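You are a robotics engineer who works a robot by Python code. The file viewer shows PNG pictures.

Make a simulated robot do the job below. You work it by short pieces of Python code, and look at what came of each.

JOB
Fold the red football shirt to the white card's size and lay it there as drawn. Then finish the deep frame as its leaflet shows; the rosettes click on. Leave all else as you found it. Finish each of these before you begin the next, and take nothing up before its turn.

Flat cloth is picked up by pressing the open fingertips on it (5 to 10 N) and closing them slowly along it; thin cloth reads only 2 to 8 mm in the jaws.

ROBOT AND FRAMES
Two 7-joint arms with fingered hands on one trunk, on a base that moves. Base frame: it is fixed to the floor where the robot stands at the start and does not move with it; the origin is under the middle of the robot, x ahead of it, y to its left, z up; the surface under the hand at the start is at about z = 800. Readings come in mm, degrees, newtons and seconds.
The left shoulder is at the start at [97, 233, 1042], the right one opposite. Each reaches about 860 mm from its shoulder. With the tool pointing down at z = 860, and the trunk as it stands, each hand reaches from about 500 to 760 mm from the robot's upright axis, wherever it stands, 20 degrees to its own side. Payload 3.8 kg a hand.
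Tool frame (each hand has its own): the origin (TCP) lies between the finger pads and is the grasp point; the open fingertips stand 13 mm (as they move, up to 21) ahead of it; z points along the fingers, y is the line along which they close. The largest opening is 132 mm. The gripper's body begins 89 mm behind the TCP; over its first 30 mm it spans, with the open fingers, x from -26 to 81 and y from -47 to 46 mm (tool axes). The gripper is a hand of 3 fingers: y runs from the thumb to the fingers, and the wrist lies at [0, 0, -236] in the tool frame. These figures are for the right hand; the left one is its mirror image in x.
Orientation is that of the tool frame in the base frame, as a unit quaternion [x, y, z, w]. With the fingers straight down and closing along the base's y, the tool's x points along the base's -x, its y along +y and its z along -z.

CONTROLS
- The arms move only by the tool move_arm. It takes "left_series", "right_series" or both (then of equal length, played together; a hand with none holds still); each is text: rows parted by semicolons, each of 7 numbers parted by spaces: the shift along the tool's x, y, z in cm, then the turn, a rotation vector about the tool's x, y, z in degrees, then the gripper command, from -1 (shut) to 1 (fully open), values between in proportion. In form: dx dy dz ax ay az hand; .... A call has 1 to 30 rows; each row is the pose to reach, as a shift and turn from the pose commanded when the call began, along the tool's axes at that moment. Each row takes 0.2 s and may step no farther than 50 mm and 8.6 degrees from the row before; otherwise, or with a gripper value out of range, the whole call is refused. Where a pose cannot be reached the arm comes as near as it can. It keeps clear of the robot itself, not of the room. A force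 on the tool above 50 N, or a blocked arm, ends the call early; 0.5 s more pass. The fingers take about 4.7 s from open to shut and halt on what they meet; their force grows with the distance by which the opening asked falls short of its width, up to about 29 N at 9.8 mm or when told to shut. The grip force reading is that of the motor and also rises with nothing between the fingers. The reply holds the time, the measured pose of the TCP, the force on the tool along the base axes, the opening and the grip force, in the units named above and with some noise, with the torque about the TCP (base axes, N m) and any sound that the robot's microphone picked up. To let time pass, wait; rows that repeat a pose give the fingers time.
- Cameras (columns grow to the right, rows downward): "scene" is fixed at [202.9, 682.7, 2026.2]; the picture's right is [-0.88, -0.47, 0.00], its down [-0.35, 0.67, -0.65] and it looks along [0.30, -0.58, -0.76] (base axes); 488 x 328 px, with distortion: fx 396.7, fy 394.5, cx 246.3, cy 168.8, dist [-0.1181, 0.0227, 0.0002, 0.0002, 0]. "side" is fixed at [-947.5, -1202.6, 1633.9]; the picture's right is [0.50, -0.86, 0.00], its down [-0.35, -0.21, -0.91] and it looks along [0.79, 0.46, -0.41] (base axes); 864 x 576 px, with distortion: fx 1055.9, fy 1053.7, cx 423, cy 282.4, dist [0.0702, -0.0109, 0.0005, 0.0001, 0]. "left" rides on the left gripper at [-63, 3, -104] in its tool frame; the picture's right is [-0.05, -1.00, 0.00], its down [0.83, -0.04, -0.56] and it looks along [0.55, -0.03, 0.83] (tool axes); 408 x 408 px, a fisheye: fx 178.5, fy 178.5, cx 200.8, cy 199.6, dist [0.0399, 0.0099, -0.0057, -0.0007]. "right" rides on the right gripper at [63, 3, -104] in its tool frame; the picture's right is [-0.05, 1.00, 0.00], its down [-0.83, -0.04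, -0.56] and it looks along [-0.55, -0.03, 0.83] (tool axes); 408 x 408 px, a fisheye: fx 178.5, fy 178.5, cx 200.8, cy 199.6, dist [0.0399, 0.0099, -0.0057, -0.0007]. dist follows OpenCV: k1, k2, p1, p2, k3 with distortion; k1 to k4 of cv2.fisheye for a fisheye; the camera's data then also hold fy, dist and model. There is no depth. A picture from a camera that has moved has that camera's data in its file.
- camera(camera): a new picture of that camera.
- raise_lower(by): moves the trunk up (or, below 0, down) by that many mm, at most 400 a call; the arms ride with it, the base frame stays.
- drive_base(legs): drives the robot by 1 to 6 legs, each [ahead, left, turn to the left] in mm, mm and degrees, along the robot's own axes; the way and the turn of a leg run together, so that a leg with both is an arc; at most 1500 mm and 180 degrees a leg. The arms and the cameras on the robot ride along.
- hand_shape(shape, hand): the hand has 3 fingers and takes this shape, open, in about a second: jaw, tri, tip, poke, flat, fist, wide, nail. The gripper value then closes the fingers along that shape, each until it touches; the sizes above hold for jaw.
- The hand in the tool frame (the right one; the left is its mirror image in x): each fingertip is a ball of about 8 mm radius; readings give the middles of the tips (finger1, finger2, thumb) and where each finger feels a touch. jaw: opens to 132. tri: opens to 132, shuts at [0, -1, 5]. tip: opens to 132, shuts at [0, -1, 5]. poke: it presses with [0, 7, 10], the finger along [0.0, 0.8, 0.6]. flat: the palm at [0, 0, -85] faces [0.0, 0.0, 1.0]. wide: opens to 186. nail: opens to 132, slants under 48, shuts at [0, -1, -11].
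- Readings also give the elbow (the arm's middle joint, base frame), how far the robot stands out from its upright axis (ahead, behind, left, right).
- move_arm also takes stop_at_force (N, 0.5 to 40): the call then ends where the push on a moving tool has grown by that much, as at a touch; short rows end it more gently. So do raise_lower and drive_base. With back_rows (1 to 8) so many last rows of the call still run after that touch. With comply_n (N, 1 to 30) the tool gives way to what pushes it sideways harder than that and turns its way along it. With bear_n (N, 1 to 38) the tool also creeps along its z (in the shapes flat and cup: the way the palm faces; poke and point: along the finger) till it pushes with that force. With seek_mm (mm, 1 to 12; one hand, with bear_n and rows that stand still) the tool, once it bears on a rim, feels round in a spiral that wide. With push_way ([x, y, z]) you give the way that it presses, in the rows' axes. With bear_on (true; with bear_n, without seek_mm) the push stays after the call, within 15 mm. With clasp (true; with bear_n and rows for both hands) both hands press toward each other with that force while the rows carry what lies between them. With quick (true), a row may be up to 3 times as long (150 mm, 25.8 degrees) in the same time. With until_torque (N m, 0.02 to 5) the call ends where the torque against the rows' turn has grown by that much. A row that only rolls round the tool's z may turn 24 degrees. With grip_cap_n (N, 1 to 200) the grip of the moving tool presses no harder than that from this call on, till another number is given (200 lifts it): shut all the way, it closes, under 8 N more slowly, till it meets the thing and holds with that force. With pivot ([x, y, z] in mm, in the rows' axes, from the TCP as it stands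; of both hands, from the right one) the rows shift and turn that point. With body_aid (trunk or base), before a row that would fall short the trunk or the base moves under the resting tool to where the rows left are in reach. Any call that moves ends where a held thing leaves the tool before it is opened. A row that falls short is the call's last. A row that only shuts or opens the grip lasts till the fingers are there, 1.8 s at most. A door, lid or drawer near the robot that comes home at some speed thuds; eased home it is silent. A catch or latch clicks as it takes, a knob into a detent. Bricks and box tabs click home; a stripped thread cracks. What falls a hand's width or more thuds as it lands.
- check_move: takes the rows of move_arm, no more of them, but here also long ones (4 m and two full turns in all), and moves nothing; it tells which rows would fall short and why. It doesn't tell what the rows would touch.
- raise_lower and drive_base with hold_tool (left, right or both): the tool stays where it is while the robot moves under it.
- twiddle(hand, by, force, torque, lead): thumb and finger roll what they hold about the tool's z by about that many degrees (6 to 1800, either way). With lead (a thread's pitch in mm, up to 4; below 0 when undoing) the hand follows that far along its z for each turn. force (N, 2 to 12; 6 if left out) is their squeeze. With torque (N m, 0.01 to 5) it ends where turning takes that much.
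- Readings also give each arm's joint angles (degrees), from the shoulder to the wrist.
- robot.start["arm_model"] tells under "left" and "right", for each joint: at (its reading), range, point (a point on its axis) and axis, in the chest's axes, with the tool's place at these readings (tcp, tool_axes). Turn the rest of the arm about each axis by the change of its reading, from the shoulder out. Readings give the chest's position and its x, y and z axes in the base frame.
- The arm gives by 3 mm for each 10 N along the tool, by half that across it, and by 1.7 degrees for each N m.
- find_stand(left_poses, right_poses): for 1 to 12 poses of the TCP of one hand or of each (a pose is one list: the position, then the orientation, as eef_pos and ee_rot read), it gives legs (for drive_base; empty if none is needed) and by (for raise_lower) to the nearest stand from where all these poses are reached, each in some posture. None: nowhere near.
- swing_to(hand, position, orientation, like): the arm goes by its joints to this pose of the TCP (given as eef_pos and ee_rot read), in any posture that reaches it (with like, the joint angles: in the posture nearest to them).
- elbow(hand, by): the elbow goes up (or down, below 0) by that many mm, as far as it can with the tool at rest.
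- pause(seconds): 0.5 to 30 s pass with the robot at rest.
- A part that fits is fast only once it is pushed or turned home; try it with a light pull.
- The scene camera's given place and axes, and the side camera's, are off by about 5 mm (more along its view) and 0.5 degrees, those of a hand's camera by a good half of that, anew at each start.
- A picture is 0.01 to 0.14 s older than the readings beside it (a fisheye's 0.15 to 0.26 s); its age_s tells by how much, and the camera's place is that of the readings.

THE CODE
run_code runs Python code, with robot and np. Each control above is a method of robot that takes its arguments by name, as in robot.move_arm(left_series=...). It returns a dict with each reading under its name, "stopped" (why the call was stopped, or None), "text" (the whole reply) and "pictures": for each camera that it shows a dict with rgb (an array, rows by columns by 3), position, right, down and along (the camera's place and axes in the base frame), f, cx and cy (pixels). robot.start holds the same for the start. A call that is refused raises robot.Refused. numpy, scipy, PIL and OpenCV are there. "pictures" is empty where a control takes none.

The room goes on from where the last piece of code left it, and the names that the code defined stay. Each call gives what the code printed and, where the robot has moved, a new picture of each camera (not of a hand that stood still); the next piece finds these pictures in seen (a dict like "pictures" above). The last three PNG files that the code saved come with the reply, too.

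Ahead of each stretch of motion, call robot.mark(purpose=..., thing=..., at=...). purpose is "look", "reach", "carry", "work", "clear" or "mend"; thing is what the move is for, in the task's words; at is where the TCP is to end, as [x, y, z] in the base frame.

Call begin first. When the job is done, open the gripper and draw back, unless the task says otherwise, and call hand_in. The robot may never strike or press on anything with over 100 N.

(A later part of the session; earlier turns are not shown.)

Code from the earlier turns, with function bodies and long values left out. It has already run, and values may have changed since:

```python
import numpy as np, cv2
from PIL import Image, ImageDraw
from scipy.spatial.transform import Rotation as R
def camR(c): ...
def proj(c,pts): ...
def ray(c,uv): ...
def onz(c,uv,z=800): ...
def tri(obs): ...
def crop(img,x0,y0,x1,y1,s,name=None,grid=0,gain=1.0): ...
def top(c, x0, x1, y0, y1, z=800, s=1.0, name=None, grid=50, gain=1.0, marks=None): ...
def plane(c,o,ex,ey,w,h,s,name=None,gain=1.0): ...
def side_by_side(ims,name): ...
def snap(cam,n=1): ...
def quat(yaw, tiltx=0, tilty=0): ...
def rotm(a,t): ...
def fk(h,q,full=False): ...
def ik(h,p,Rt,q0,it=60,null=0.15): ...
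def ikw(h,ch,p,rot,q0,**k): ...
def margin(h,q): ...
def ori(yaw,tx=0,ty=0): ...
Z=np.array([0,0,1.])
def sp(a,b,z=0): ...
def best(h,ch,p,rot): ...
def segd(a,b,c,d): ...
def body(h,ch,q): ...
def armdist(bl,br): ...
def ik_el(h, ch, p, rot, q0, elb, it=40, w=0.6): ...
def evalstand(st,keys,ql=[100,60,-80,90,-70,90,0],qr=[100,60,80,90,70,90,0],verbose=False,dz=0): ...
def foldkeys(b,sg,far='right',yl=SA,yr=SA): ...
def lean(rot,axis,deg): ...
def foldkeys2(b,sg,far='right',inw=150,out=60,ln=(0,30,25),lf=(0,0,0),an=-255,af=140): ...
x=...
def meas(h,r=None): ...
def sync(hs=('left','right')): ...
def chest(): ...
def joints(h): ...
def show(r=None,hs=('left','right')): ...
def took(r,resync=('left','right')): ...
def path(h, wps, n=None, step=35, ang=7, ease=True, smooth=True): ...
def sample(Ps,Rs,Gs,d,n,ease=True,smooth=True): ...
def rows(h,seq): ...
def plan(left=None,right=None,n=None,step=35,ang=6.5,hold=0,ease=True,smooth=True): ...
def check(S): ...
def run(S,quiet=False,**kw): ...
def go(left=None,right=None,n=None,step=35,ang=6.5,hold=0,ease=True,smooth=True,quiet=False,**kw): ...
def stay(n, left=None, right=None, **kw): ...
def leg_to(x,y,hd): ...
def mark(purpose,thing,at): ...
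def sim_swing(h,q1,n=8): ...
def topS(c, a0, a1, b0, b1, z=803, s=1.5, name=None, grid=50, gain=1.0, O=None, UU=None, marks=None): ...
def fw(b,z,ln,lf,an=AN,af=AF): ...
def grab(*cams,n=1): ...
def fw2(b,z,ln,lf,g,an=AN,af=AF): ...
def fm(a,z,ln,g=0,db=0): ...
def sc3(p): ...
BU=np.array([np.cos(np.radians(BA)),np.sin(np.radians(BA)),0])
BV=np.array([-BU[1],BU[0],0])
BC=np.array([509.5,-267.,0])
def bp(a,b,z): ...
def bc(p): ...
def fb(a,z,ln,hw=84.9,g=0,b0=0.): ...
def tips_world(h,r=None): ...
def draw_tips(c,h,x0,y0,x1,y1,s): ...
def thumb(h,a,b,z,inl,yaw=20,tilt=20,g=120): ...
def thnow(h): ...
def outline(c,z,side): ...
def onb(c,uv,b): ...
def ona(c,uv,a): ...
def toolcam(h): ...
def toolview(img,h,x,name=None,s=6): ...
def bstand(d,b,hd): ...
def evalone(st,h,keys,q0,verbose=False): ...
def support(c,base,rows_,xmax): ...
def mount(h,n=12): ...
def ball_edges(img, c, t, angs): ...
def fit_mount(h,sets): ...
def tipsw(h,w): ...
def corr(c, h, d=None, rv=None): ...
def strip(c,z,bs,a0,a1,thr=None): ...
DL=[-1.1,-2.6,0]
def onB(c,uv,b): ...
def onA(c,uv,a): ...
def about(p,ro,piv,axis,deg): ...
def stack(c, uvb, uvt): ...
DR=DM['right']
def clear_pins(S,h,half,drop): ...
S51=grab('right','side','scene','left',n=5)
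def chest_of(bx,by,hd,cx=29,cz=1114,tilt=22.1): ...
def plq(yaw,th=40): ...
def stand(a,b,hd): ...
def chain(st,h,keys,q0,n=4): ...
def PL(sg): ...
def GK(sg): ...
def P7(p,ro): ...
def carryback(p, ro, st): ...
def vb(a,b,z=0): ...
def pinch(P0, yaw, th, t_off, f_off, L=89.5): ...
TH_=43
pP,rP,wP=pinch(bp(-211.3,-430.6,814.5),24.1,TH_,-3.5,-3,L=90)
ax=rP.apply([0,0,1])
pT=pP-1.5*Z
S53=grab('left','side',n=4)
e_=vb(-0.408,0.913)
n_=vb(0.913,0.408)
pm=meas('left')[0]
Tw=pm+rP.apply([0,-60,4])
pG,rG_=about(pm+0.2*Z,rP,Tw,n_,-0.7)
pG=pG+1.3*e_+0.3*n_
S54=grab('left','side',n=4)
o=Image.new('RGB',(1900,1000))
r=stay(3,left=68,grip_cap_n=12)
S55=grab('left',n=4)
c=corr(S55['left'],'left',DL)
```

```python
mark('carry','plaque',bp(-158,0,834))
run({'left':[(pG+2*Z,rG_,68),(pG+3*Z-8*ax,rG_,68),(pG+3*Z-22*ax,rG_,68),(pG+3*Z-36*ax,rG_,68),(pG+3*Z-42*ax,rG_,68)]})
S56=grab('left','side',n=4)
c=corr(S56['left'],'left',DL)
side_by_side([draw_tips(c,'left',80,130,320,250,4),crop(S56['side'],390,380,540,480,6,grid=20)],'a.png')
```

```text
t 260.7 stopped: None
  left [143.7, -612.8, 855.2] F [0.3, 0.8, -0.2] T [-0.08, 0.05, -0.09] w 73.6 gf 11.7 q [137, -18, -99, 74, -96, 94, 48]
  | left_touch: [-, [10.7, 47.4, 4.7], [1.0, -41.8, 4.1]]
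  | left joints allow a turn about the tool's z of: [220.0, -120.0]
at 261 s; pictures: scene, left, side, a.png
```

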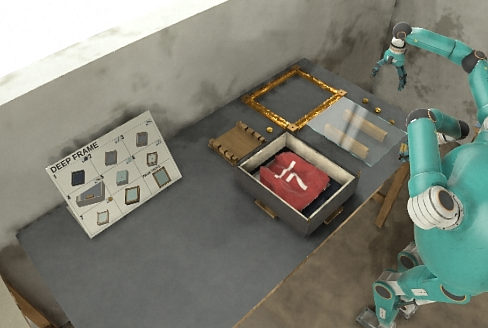

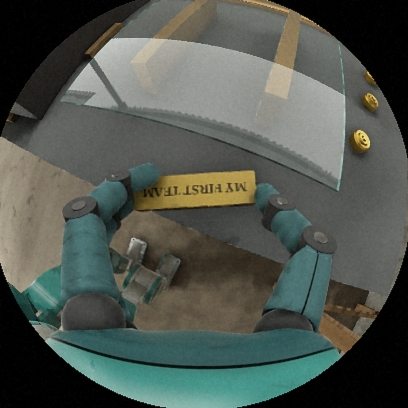

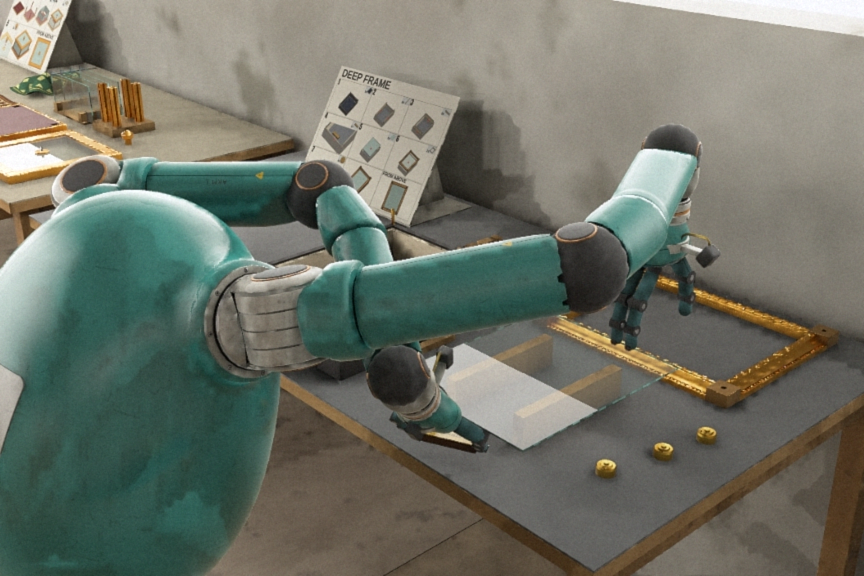

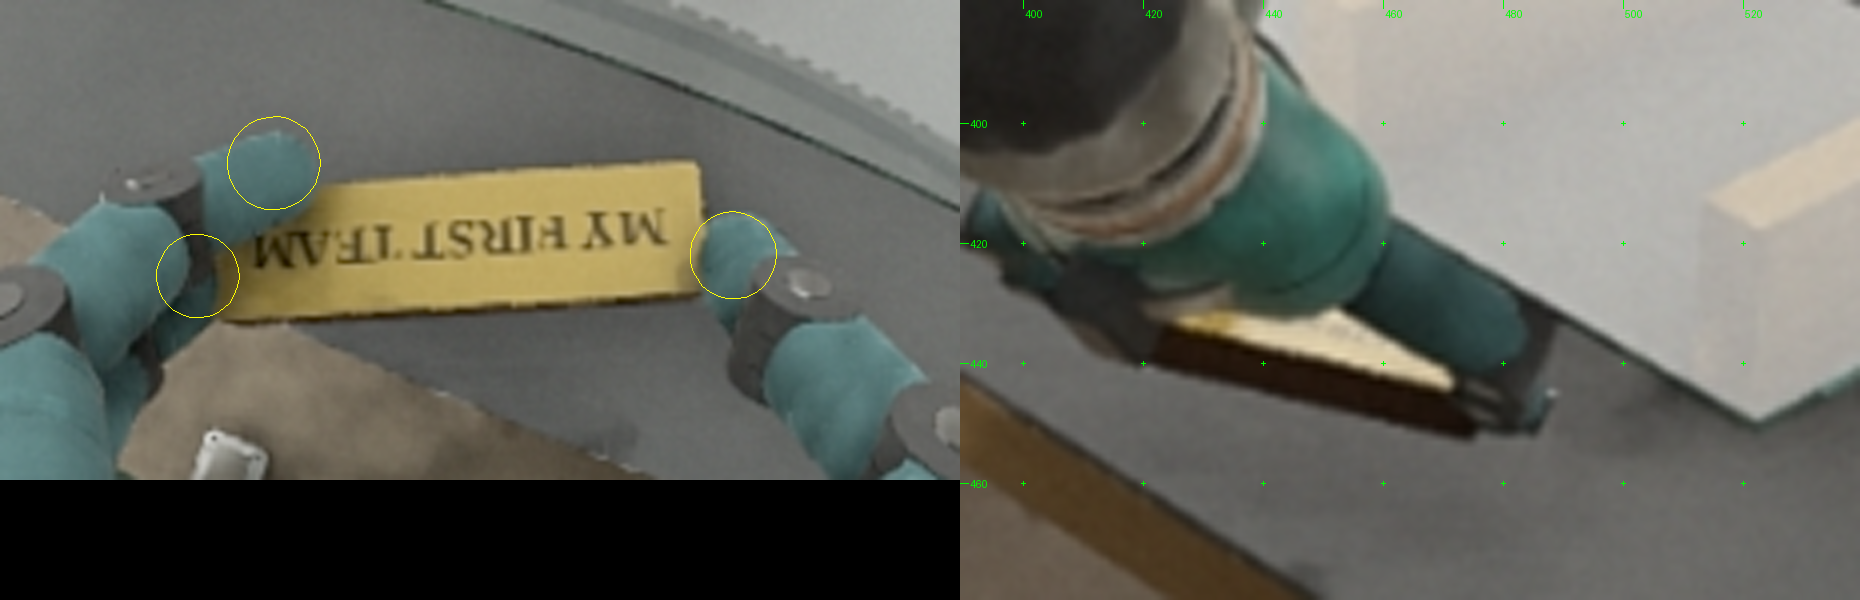

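```python
p55,r55=np.array([172.5,-609.7,820.9]),rG_
PT=r55.inv().apply(bp(-212.9,-425.4,815.6)-p55)   # middle of plaque's top in the tool frame
def holdpl(a,b,z,yaw,up=0):
    ro=lean(rG_,Z,yaw-24.4)
    if up: ro=lean(ro,R.from_euler('z',yaw,degrees=True).apply(BV),up)
    return bp(a,b,z)-ro.apply(PT),ro
print(np.round(holdpl(0,0,0,0,15)[1].apply([0,0,1])@np.array([BU,BV,Z]).T,2))
W=[(*holdpl(-235,-425,890,28,3),68),(*holdpl(-200,-340,955,55,12),68),(*holdpl(-150,-190,965,115,15),68),(*holdpl(-108,-40,935,168,6),68),(*holdpl(-106,0,888,180),68)]
S=plan(left=W,step=32,ang=6.5,hold=2);c=check(S);print(len(S['left']))
m=1e9
for p,ro,g in S['left']:
    pts=[p+ro.apply(t) for t in ([12,60,10],[0,-56,10],PT+[0,0,12],[26,47,-89],[26,-47,-89],[20,70,-42],[12,-70,-42])]
    for e in map(bc,pts):
        for pin in ((-201,147),(-201,-147),(160,147),(160,-147)): m=min(m,max(np.hypot(e[0]-pin[0],e[1]-pin[1])-16,e[2]-935))
        if abs(abs(e[1])-147)<22 and -215<e[0]<170: m=min(m,e[2]-902)
print('clear',m)
if 'every row' in c['text'] and m>5:
    run(S)
    S57=grab('left','scene',n=8)
    c=corr(S57['left'],'left',DL);print(bc(c['position']))
    o=Image.new('RGB',(1900,1300))
    o.paste(topS(c,-215,-85,-90,90,820,6,grid=10,gain=2.0,O=BC,UU=BU),(0,0));o.paste(topS(c,-140,-70,-90,90,888,6,grid=10,gain=1.2,O=BC,UU=BU),(0,800))
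    o.paste(crop(c,0,0,408,408,2,gain=1.5),(1080,0));o.save('a.png')
```

```text
[ 0.47 -0.01 -0.88]
check: every row is in reach
left fingertips at the last pose, as now bent (base frame): [[388.0, -259.0, 900.0], [397.0, -283.0, 885.0], [429.0, -187.0, 886.0]]
30
clear 25.101094875927572
t 266.8 stopped: None
  left [413.2, -231.4, 892.2] F [-0.5, 0.4, -0.3] T [-0.04, -0.06, 0.02] w 73.6 gf 11.4 q [115, 52, -110, 63, -44, 105, 112]
  | left_mean force: [-0.37, 0.46, -0.24]
  | left_touch: [-, [10.6, 48.1, 5.7], [1.2, -42.2, 4.5]]
  | right_mean force: [0.16, -0.64, 0.5]
  | left joints allow a turn about the tool's z of: [290.0, -70.0]
[ -78.1   10.3 1011.4]
at 267 s; pictures: scene, left, side, a.png
```

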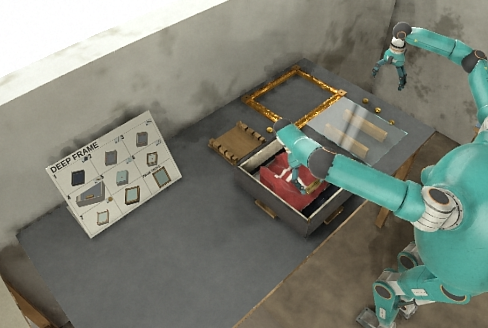

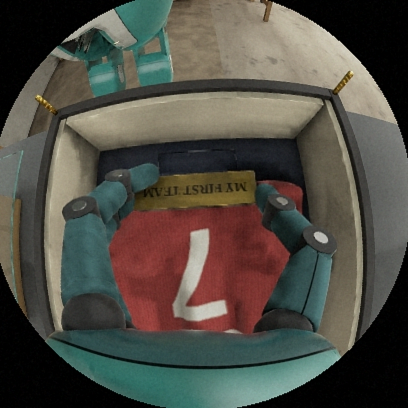

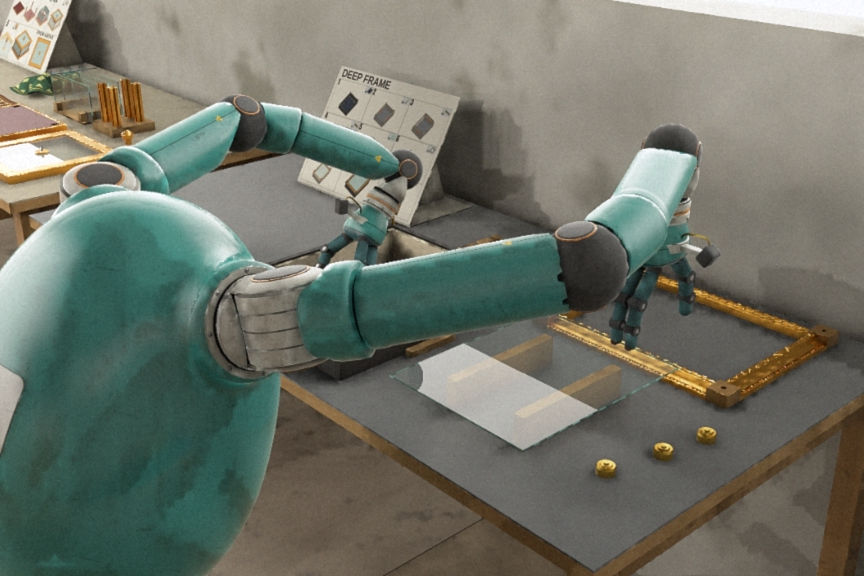

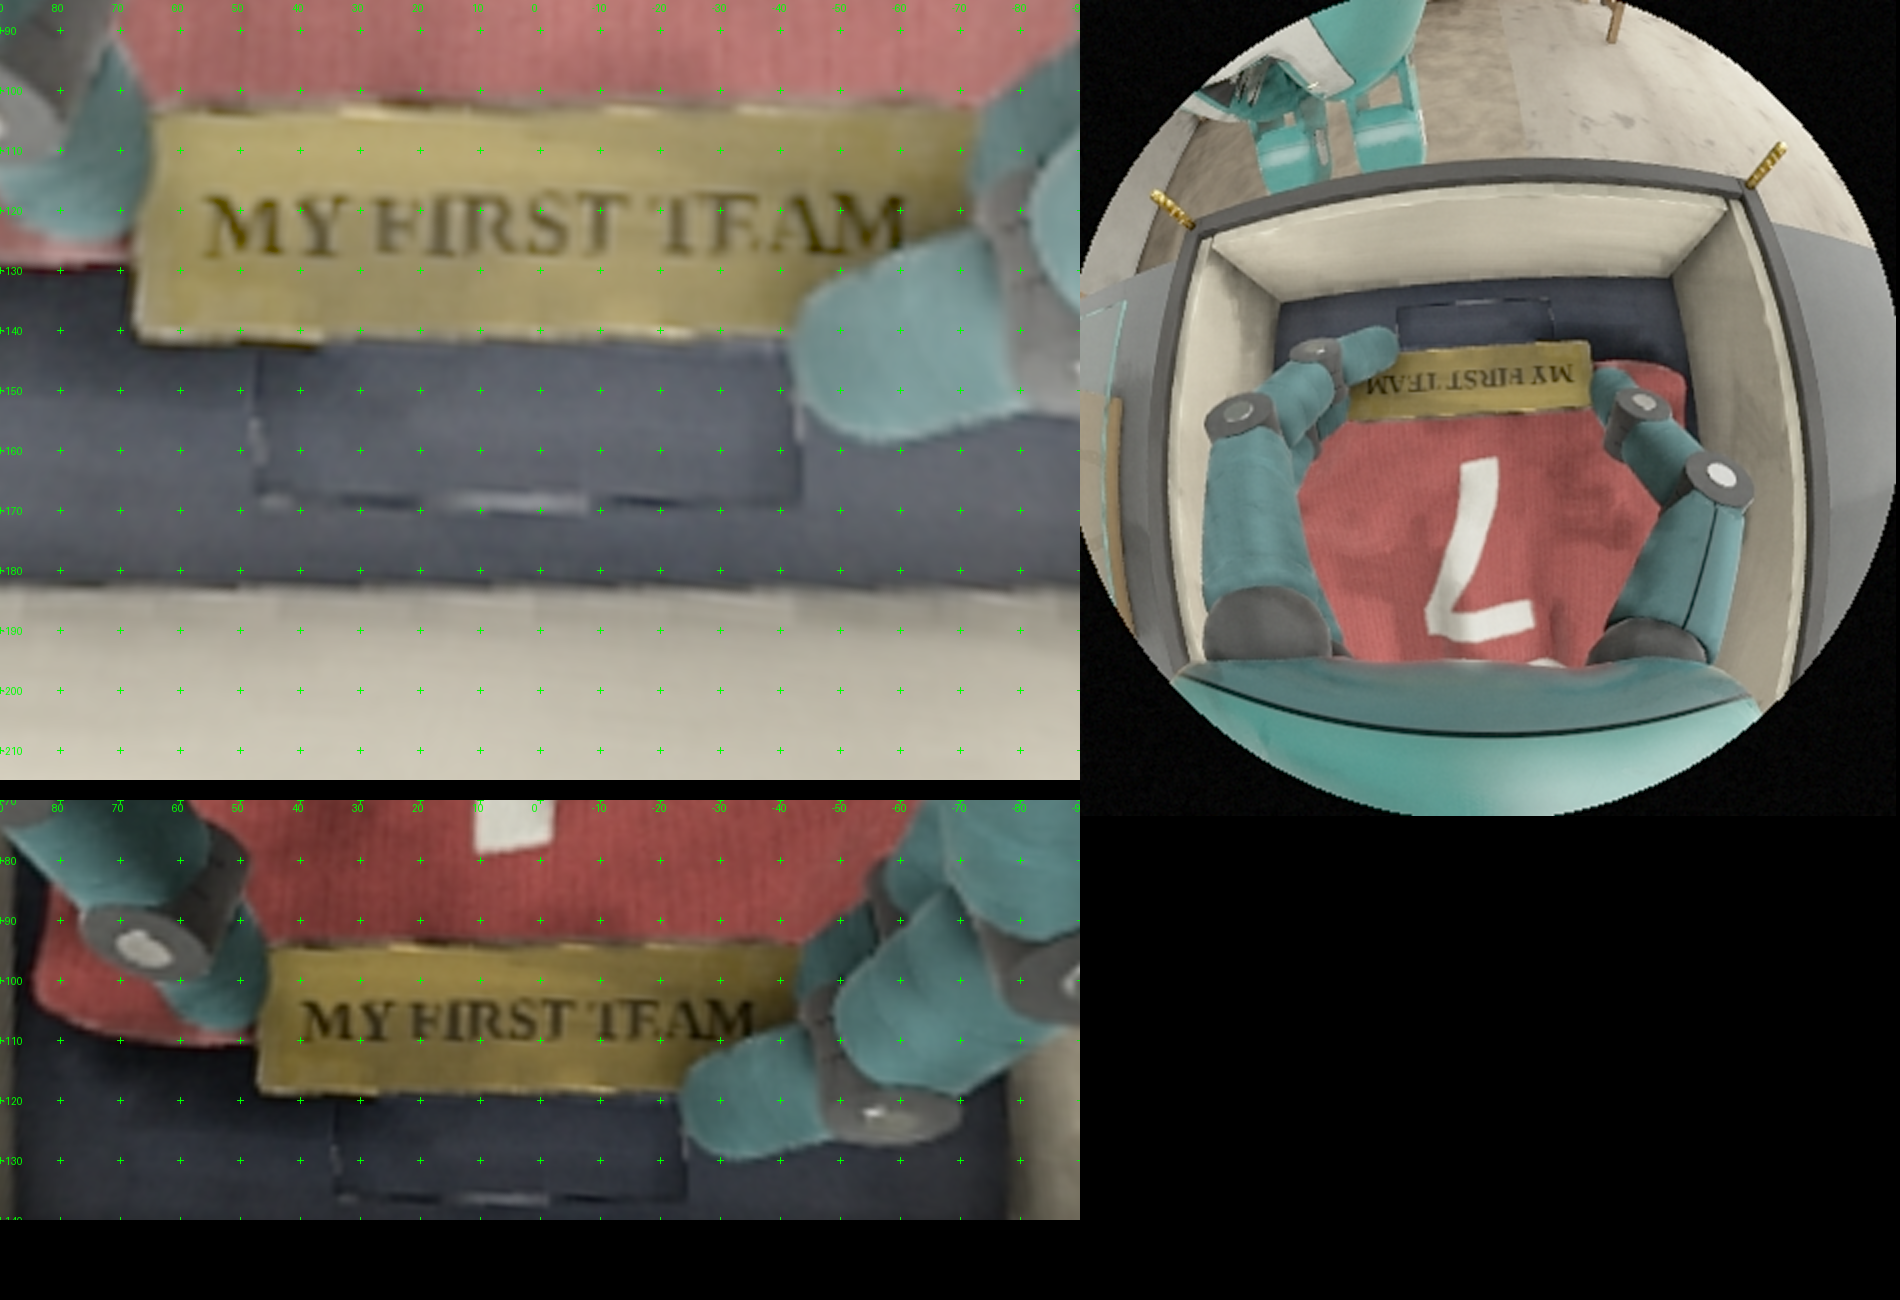

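```python
for z in (814,817,820):
    A_=bc(onz(c,(296.3,138.3),z));B_=bc(onz(c,(99.7,151.2),z));print(z,A_,B_,round(A_[1]-B_[1],1))
for z in (892,895):
    A_=bc(onz(c,(333,94.5),z));B_=bc(onz(c,(57,113.7),z));print('pins',z,A_,B_,round(A_[1]-B_[1],1))
side_by_side([crop(c,40,90,180,180,7,grid=10,gain=1.8),crop(c,220,65,360,155,7,grid=10,gain=1.8)],'a.png')
```

```text
814 [-186.7  135.7  814. ] [-186.8 -130.7  814. ] 266.4
817 [-185.   133.8  817. ] [-185.1 -128.6  817. ] 262.4
820 [-183.4  131.8  820. ] [-183.5 -126.4  820. ] 258.2
pins 892 [-199.7  148.   892. ] [-201.7 -144.4  892. ] 292.4
pins 895 [-196.6  144.5  895. ] [-198.6 -140.5  895. ] 285.0
at 267 s; pictures: a.png
```

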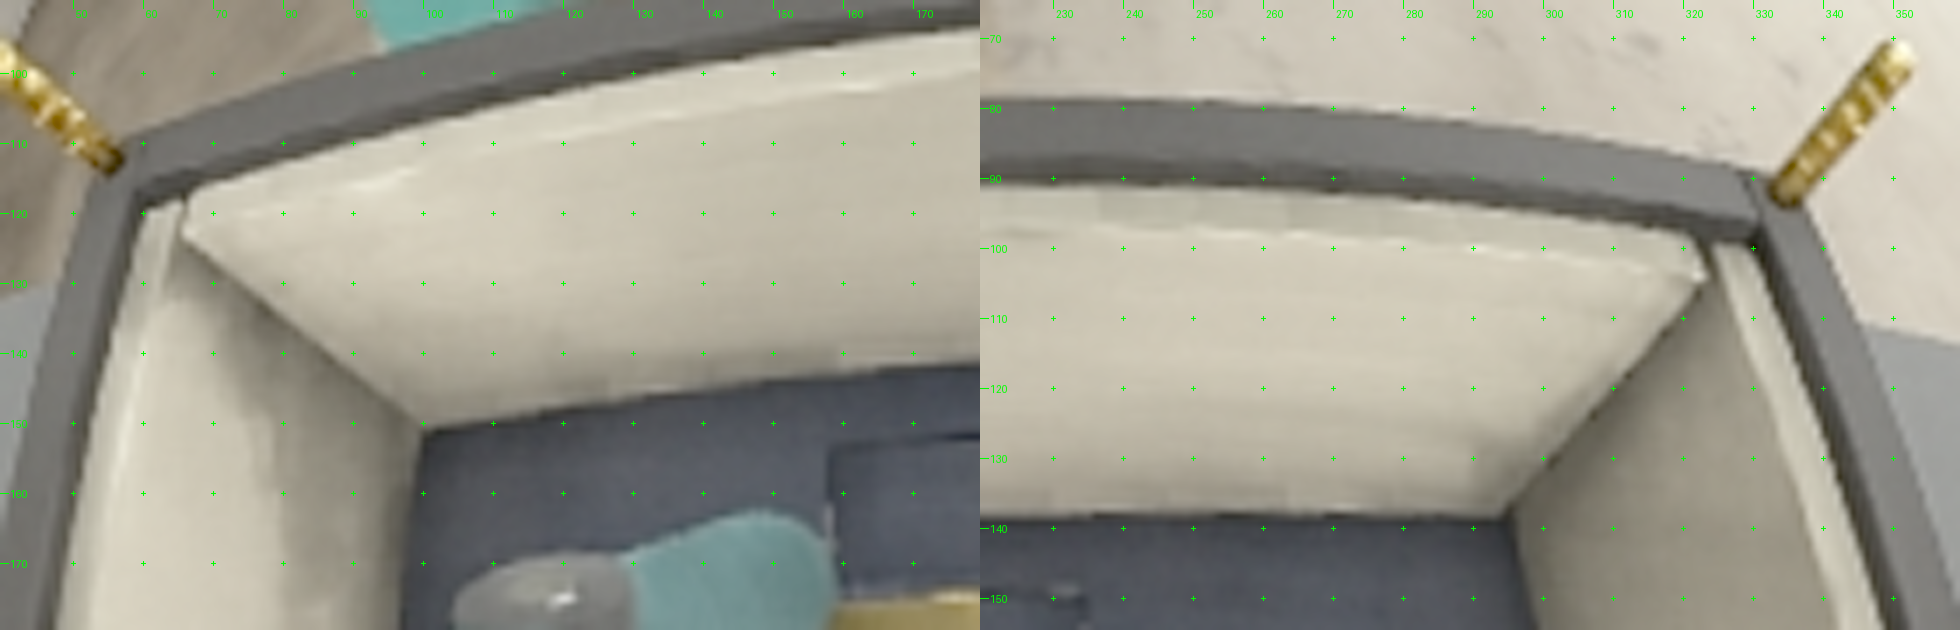

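```python
go(left=[(*holdpl(-135,0,868,180),68),(*holdpl(-154,0,846,180),68),(*holdpl(-156.4,0,837,180),68)],step=14,quiet=True);show(hs=('left',))
r=run({'left':[(*holdpl(-156.4,0,z,180),68) for z in (834,832,830.5,829,828,827,826,825,824,823)]},stop_at_force=1.5)
pm,rm=meas('left');print('plaque top',bc(pm+rm.apply(PT)))
S58=grab('left','scene',n=8)
c=corr(S58['left'],'left',DL);print(bc(c['position']))
o=Image.new('RGB',(1900,1300))
o.paste(topS(c,-205,-105,-90,90,817,6,grid=10,gain=2.0,O=BC,UU=BU),(0,0));o.paste(topS(c,-205,-105,-90,90,828,6,grid=10,gain=1.6,O=BC,UU=BU),(0,620))
o.paste(crop(c,0,0,408,408,2,gain=1.5),(1080,0));o.save('a.png')
```

```text
t 268.7 stopped: None
  left [364.9, -215.9, 842.1] F [-0.5, 0.4, -0.2] T [-0.04, -0.07, 0.01] w 73.6 gf 11.9 q [112, 57, -112, 79, -46, 94, 117]
  | left_touch: [-, [10.6, 48.6, 5.0], [1.1, -41.7, 3.8]]
  | left joints allow a turn about the tool's z of: [300.0, -70.0]
** ended off plan
t 270.3 stopped: stopped in row 6 (left hand): the force on the tool changed by as much as was asked; the commanded pose now lies on the row's line, as far along as the tool got
  left [365.3, -215.8, 834.1] F [-0.3, 0.6, 0.8] T [-0.08, -0.06, 0.01] w 74.0 gf 11.2 q [111, 56, -112, 78, -46, 94, 116]
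  | left_touch: [-, [11.4, 49.8, 5.4], [1.4, -40.9, 4.6]]
  | left joints allow a turn about the tool's z of: [300.0, -70.0]
  | stopped in row 6 (left hand): the force on the tool changed by as much as was asked; the commanded pose now lies on the row's line, as far along as the tool got
plaque top [-1.565e+02  6.000e-01  8.288e+02]
[-128.6   10.5  953.1]
at 270 s; pictures: scene, left, side, a.png
```

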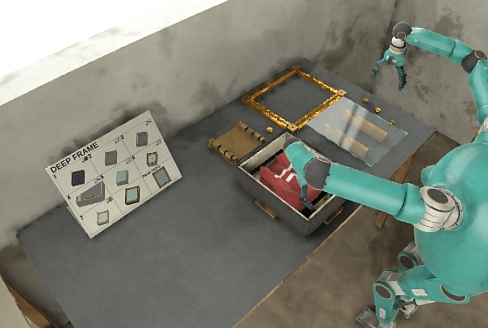

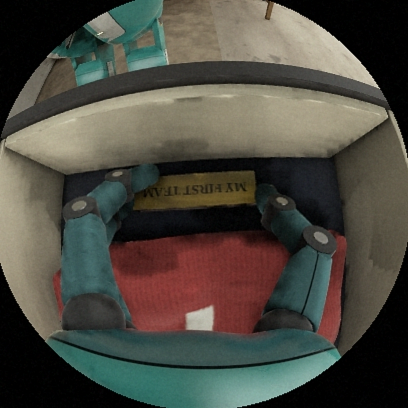

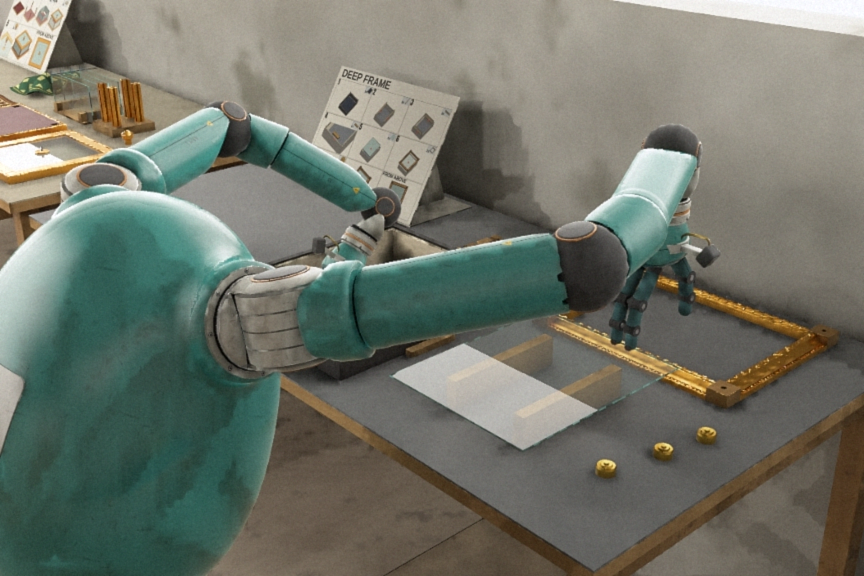

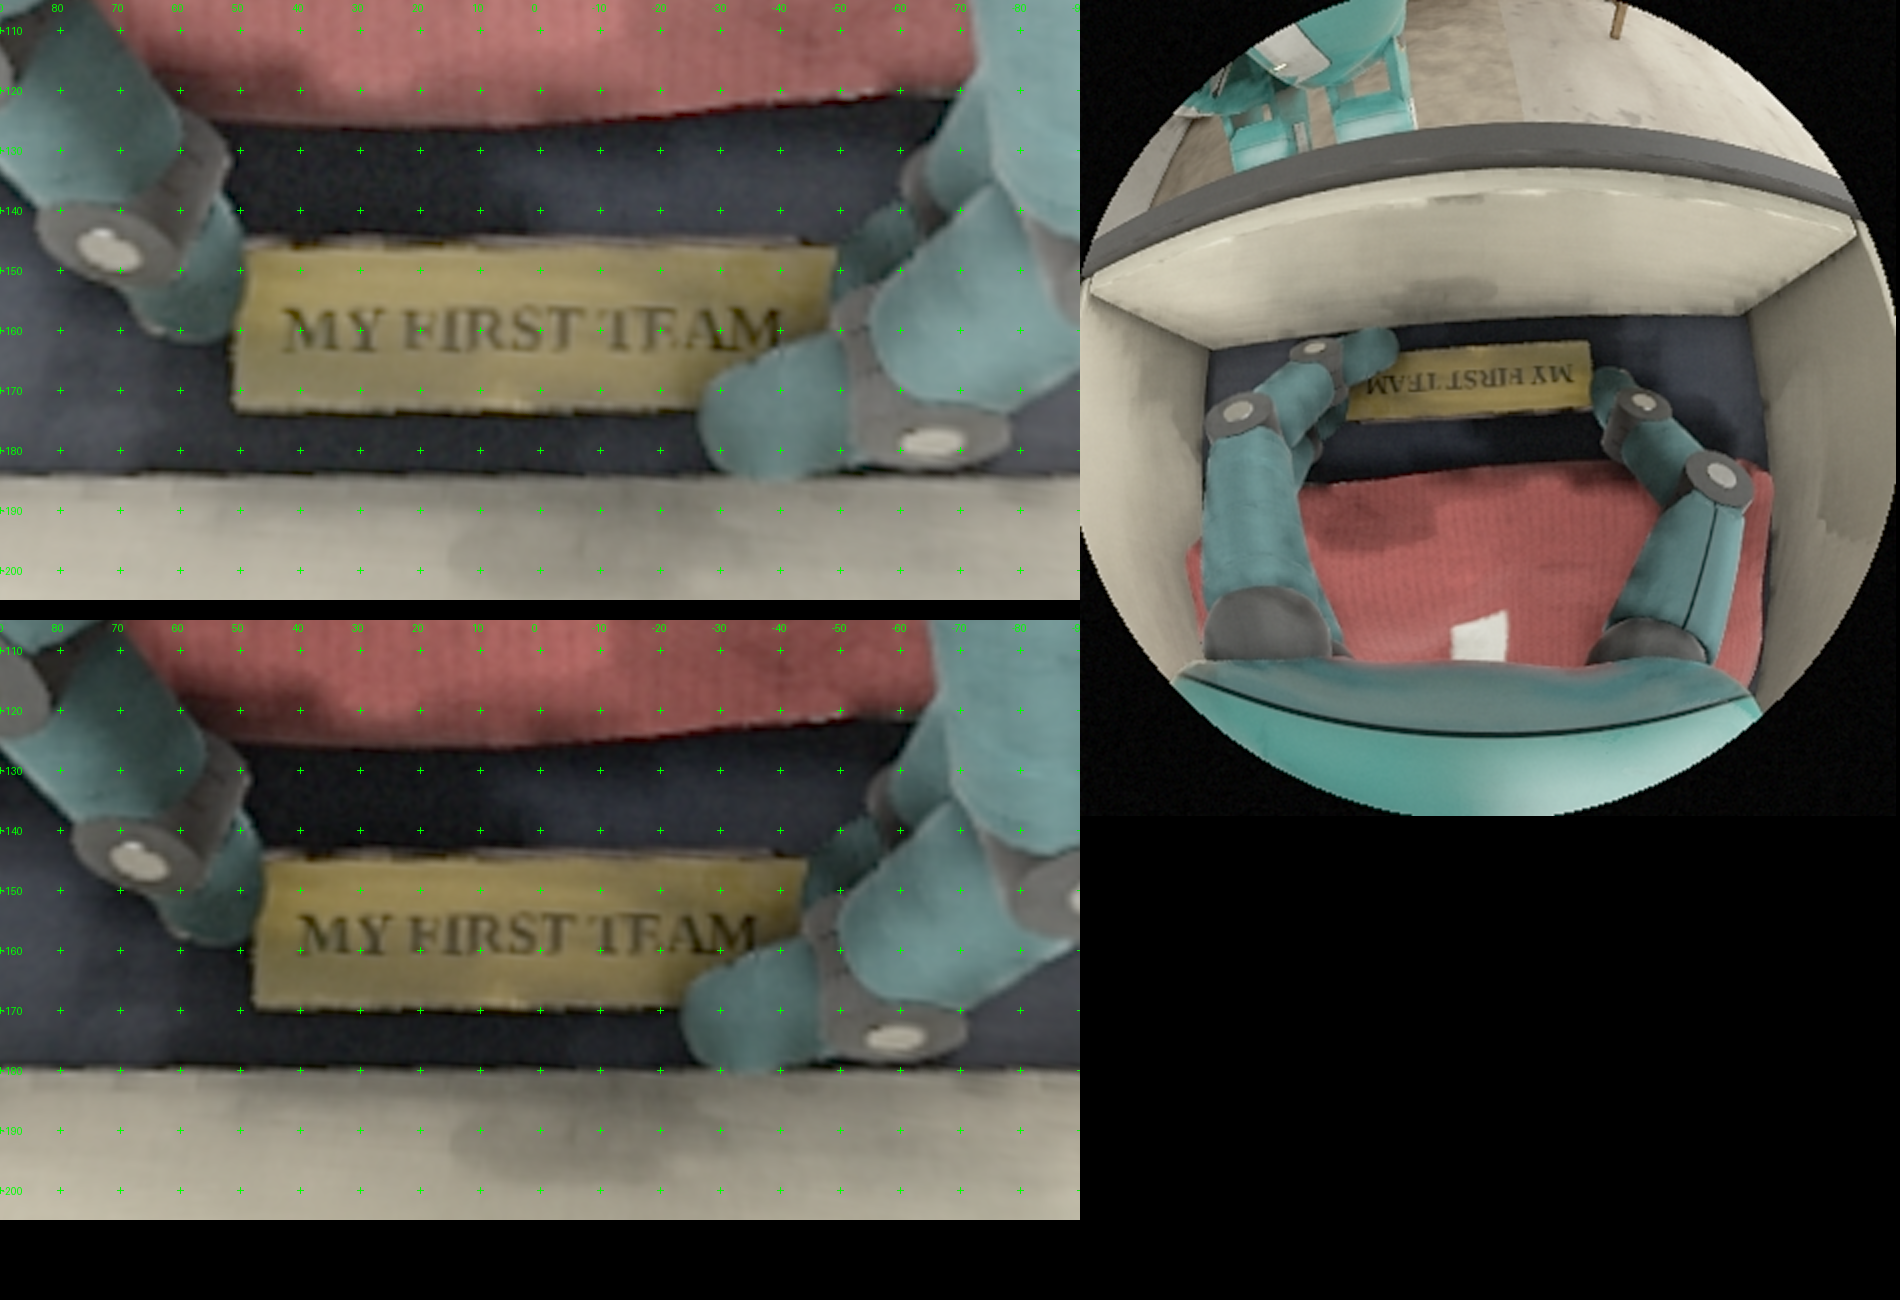

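```python
side_by_side([crop(c,45,155,95,195,14,grid=5,gain=2.2),crop(c,310,138,360,178,14,grid=5,gain=2.2)],'a.png')
c57=corr(S57['left'],'left',DL)
def prof_b(c,z,a0,a1,bs,ch=0):
    out=[]
    for b in bs:
        u=proj(c,np.array([bp(a,b,z) for a in np.linspace(a0,a1,12)])).astype(np.float32)
        out.append(cv2.remap(c['rgb'].astype(np.float32)[...,ch],u[None,:,0],u[None,:,1],cv2.INTER_CUBIC).mean())
    return np.array(out)
def prof_a(c,z,b0,b1,as_,ch=0):
    out=[]
    for a in as_:
        u=proj(c,np.array([bp(a,b,z) for b in np.linspace(b0,b1,30)])).astype(np.float32)
        out.append(cv2.remap(c['rgb'].astype(np.float32)[...,ch],u[None,:,0],u[None,:,1],cv2.INTER_CUBIC).mean())
    return np.array(out)
def edge(x,v):
    g=np.gradient(cv2.GaussianBlur(v.astype(np.float32)[None],(0,0),4)[0]);k=np.abs(g).argmax();return round(float(x[k]),2)
for z in (815,817):
  for nm,cc_ in (('57',c57),('58',c)):
    x1=np.arange(120,145,0.1);x2=np.arange(-140,-118,0.1);x3=np.arange(-192,-178,0.1)
    l=edge(x1,prof_b(cc_,z,-180,-160,x1));r_=edge(x2,prof_b(cc_,z,-180,-160,x2))
    print(z,nm,'left',l,'right',r_,'mid',round((l+r_)/2,2),'w',round(l-r_,1),'near',edge(x3,prof_a(cc_,z,-10,50,x3)))
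import matplotlib; matplotlib.use('Agg'); import matplotlib.pyplot as plt
f,ax_=plt.subplots(3,1,figsize=(14,10))
x=np.arange(-60,60,0.2);ax_[0].plot(x,prof_b(c57,816,-167,-161,x,2));ax_[0].plot(x,prof_b(corr(S51['right'],'right',DR),813,-170,-150,x,2));ax_[0].grid()
x=np.arange(-190,-140,0.2);ax_[1].plot(x,prof_a(c57,816,10,40,x,2));ax_[1].plot(x,prof_a(c57,816,-35,-10,x,2));ax_[1].plot(x,prof_a(corr(S51['right'],'right',DR),813,-40,0,x,2));ax_[1].set_ylim(0,100);ax_[1].grid()
x=np.arange(-175,-135,0.2);ax_[2].plot(x,prof_a(c,828.8,-10,30,x,0));ax_[2].grid()
plt.savefig('b.png')
```

```text
815 57 left 133.8 right -130.6 mid 1.6 w 264.4 near -186.3
815 58 left 136.2 right -131.6 mid 2.3 w 267.8 near -185.5
817 57 left 132.6 right -129.1 mid 1.75 w 261.7 near -185.2
817 58 left 134.4 right -129.6 mid 2.4 w 264.0 near -184.7
Traceback (most recent call last):
  File "code126", line 22, in <module>
    import matplotlib; matplotlib.use('Agg'); import matplotlib.pyplot as plt
    ^^^^^^^^^^^^^^^^^
ModuleNotFoundError: No module named 'matplotlib'
at 270 s; pictures: a.png
```

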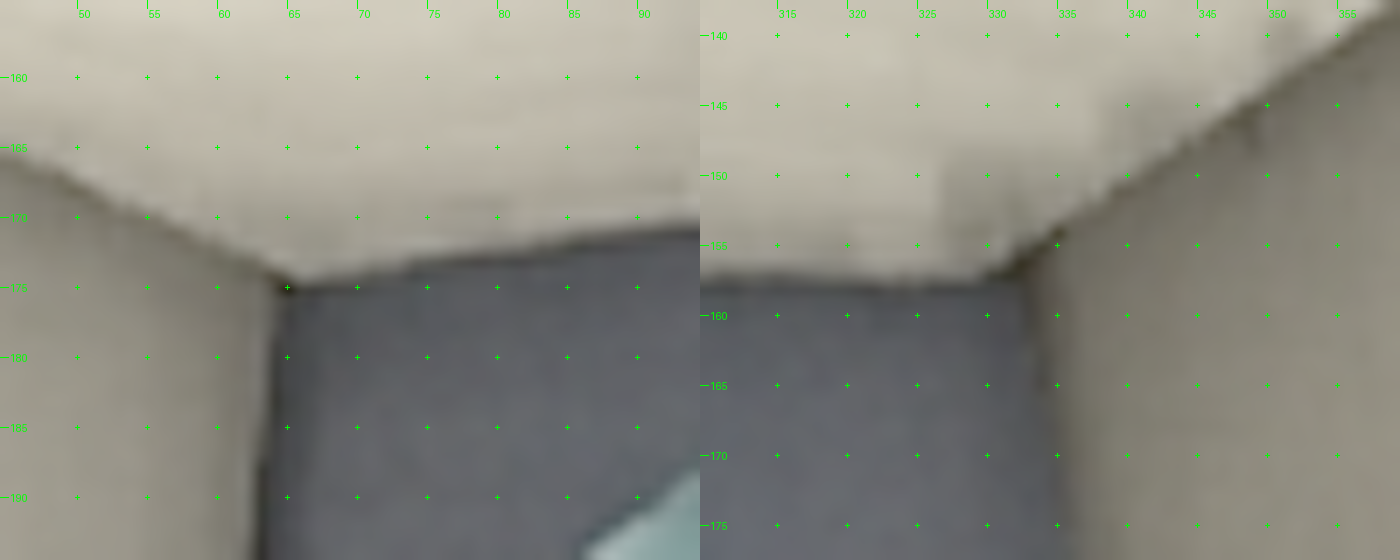

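```python
r=run({'left':[(*holdpl(-155.6,0.2,828.3,180),68),(*holdpl(-155.3,0.3,827.5,180),68),(*holdpl(-155.3,0.3,827.2,180),68)]})
pm,rm=meas('left');print('plaque top',bc(pm+rm.apply(PT)))
r=run({'left':[(*holdpl(-155.3,0.0,827.8,180),100)]*2})
S59=grab('left',n=8)
c=corr(S59['left'],'left',DL);print(bc(c['position']),r['left_fingertips'])
o=Image.new('RGB',(1900,1300))
o.paste(topS(c,-205,-105,-90,90,817,6,grid=10,gain=2.0,O=BC,UU=BU),(0,0));o.paste(topS(c,-205,-105,-90,90,828.8,6,grid=10,gain=1.6,O=BC,UU=BU),(0,620))
o.paste(crop(c,0,0,408,408,2,gain=1.5),(1080,0));o.save('a.png')
```

```text
t 271.0 stopped: None
  left [365.8, -216.3, 833.7] F [-1.0, 1.3, 3.1] T [-0.08, -0.05, -0.03] w 74.0 gf 12.0 q [111, 56, -111, 78, -46, 94, 116]
  | left_touch: [-, [12.1, 50.0, 6.7], [1.6, -41.9, 5.6]]
  | left joints allow a turn about the tool's z of: [300.0, -70.0]
plaque top [-1.558e+02  3.000e-01  8.284e+02]
t 272.7 stopped: None
  left [366.1, -216.5, 833.7] F [0.5, 0.7, 4.4] T [0.13, -0.16, -0.05] w 102.8 gf 10.3 q [111, 56, -112, 78, -46, 94, 117]
  | left_touch: [-, [16.1, 63.6, 13.7], [5.0, -69.6, 11.4]]
  | left joints allow a turn about the tool's z of: [300.0, -70.0]
[-127.8    9.1  952.8] [[-12.9, 56.8, 5.0], [11.8, 58.6, 5.1], [-0.4, -64.2, 3.6]]
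at 273 s; pictures: scene, left, side, a.png
```

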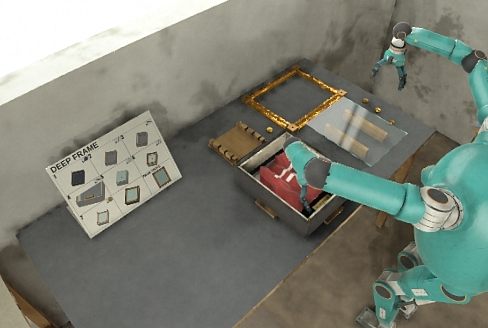

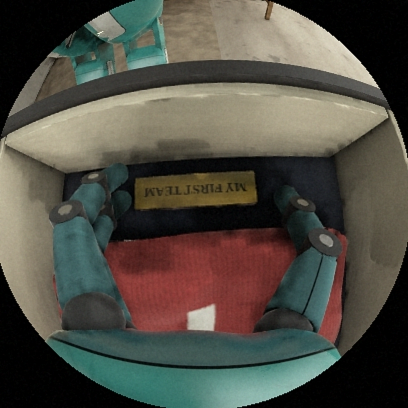

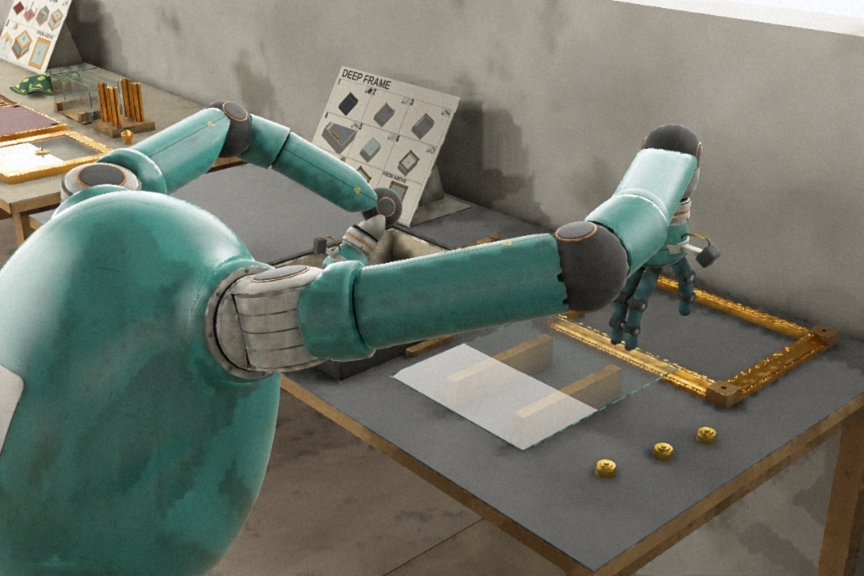

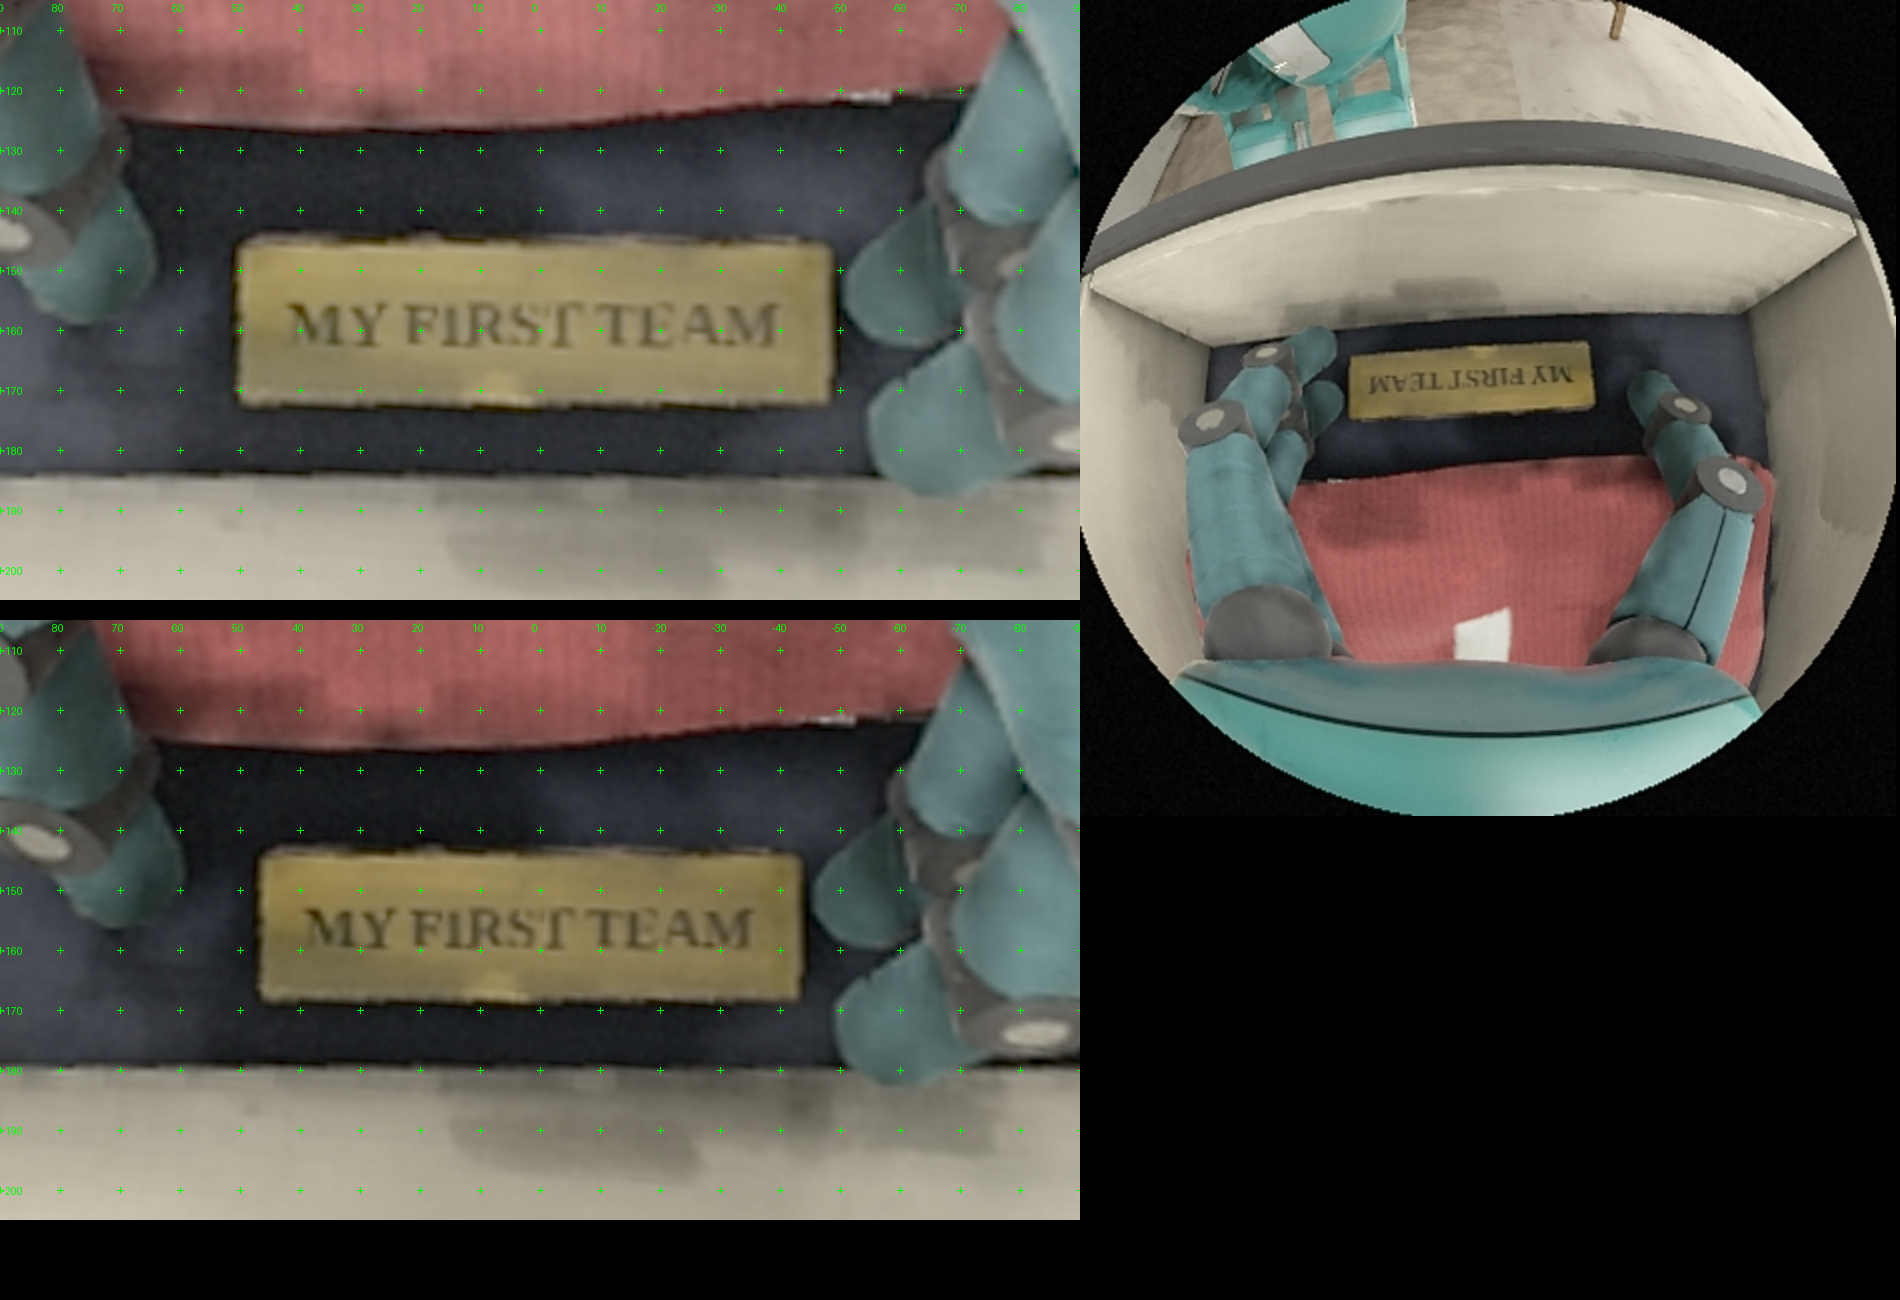

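```python
def rect(c,z,a0,a1,b0,b1,s): return np.array(topS(c,a0,a1,b0,b1,z,s,grid=0,O=BC,UU=BU)).astype(np.float32)
c58=corr(S58['left'],'left',DL)
A_=rect(c58,828.8,-172,-140,-50,52,6)[...,0];B_=rect(c,828.8,-172,-140,-50,52,6)[...,0]
hp=lambda x:cv2.GaussianBlur(x,(0,0),1.5)-cv2.GaussianBlur(x,(0,0),12)
A_,B_=hp(A_),hp(B_)
for nm,(x0,x1) in (('left',(65,170)),('mid',(200,380)),('right',(360,450))):
    t=A_[60:135,x0:x1];m=cv2.matchTemplate(B_,t,cv2.TM_CCOEFF_NORMED);k=np.unravel_index(m.argmax(),m.shape)
    print(nm,'b',52-(x0+x1)/12,'shift b',-(k[1]-x0)/6,'shift a',-(k[0]-60)/6,round(float(m.max()),2))
print(bc(c58['position']),bc(c['position']))
```

```text
left b 32.41666666666667 shift b -0.6666666666666666 shift a 0.8333333333333334 0.96
mid b 3.6666666666666643 shift b -0.16666666666666666 shift a 0.6666666666666666 0.88
right b -15.5 shift b 0.3333333333333333 shift a 0.6666666666666666 0.86
[-128.6   10.5  953.1] [-127.8    9.1  952.8]
at 273 s; pictures: none, as the robot has not moved
```

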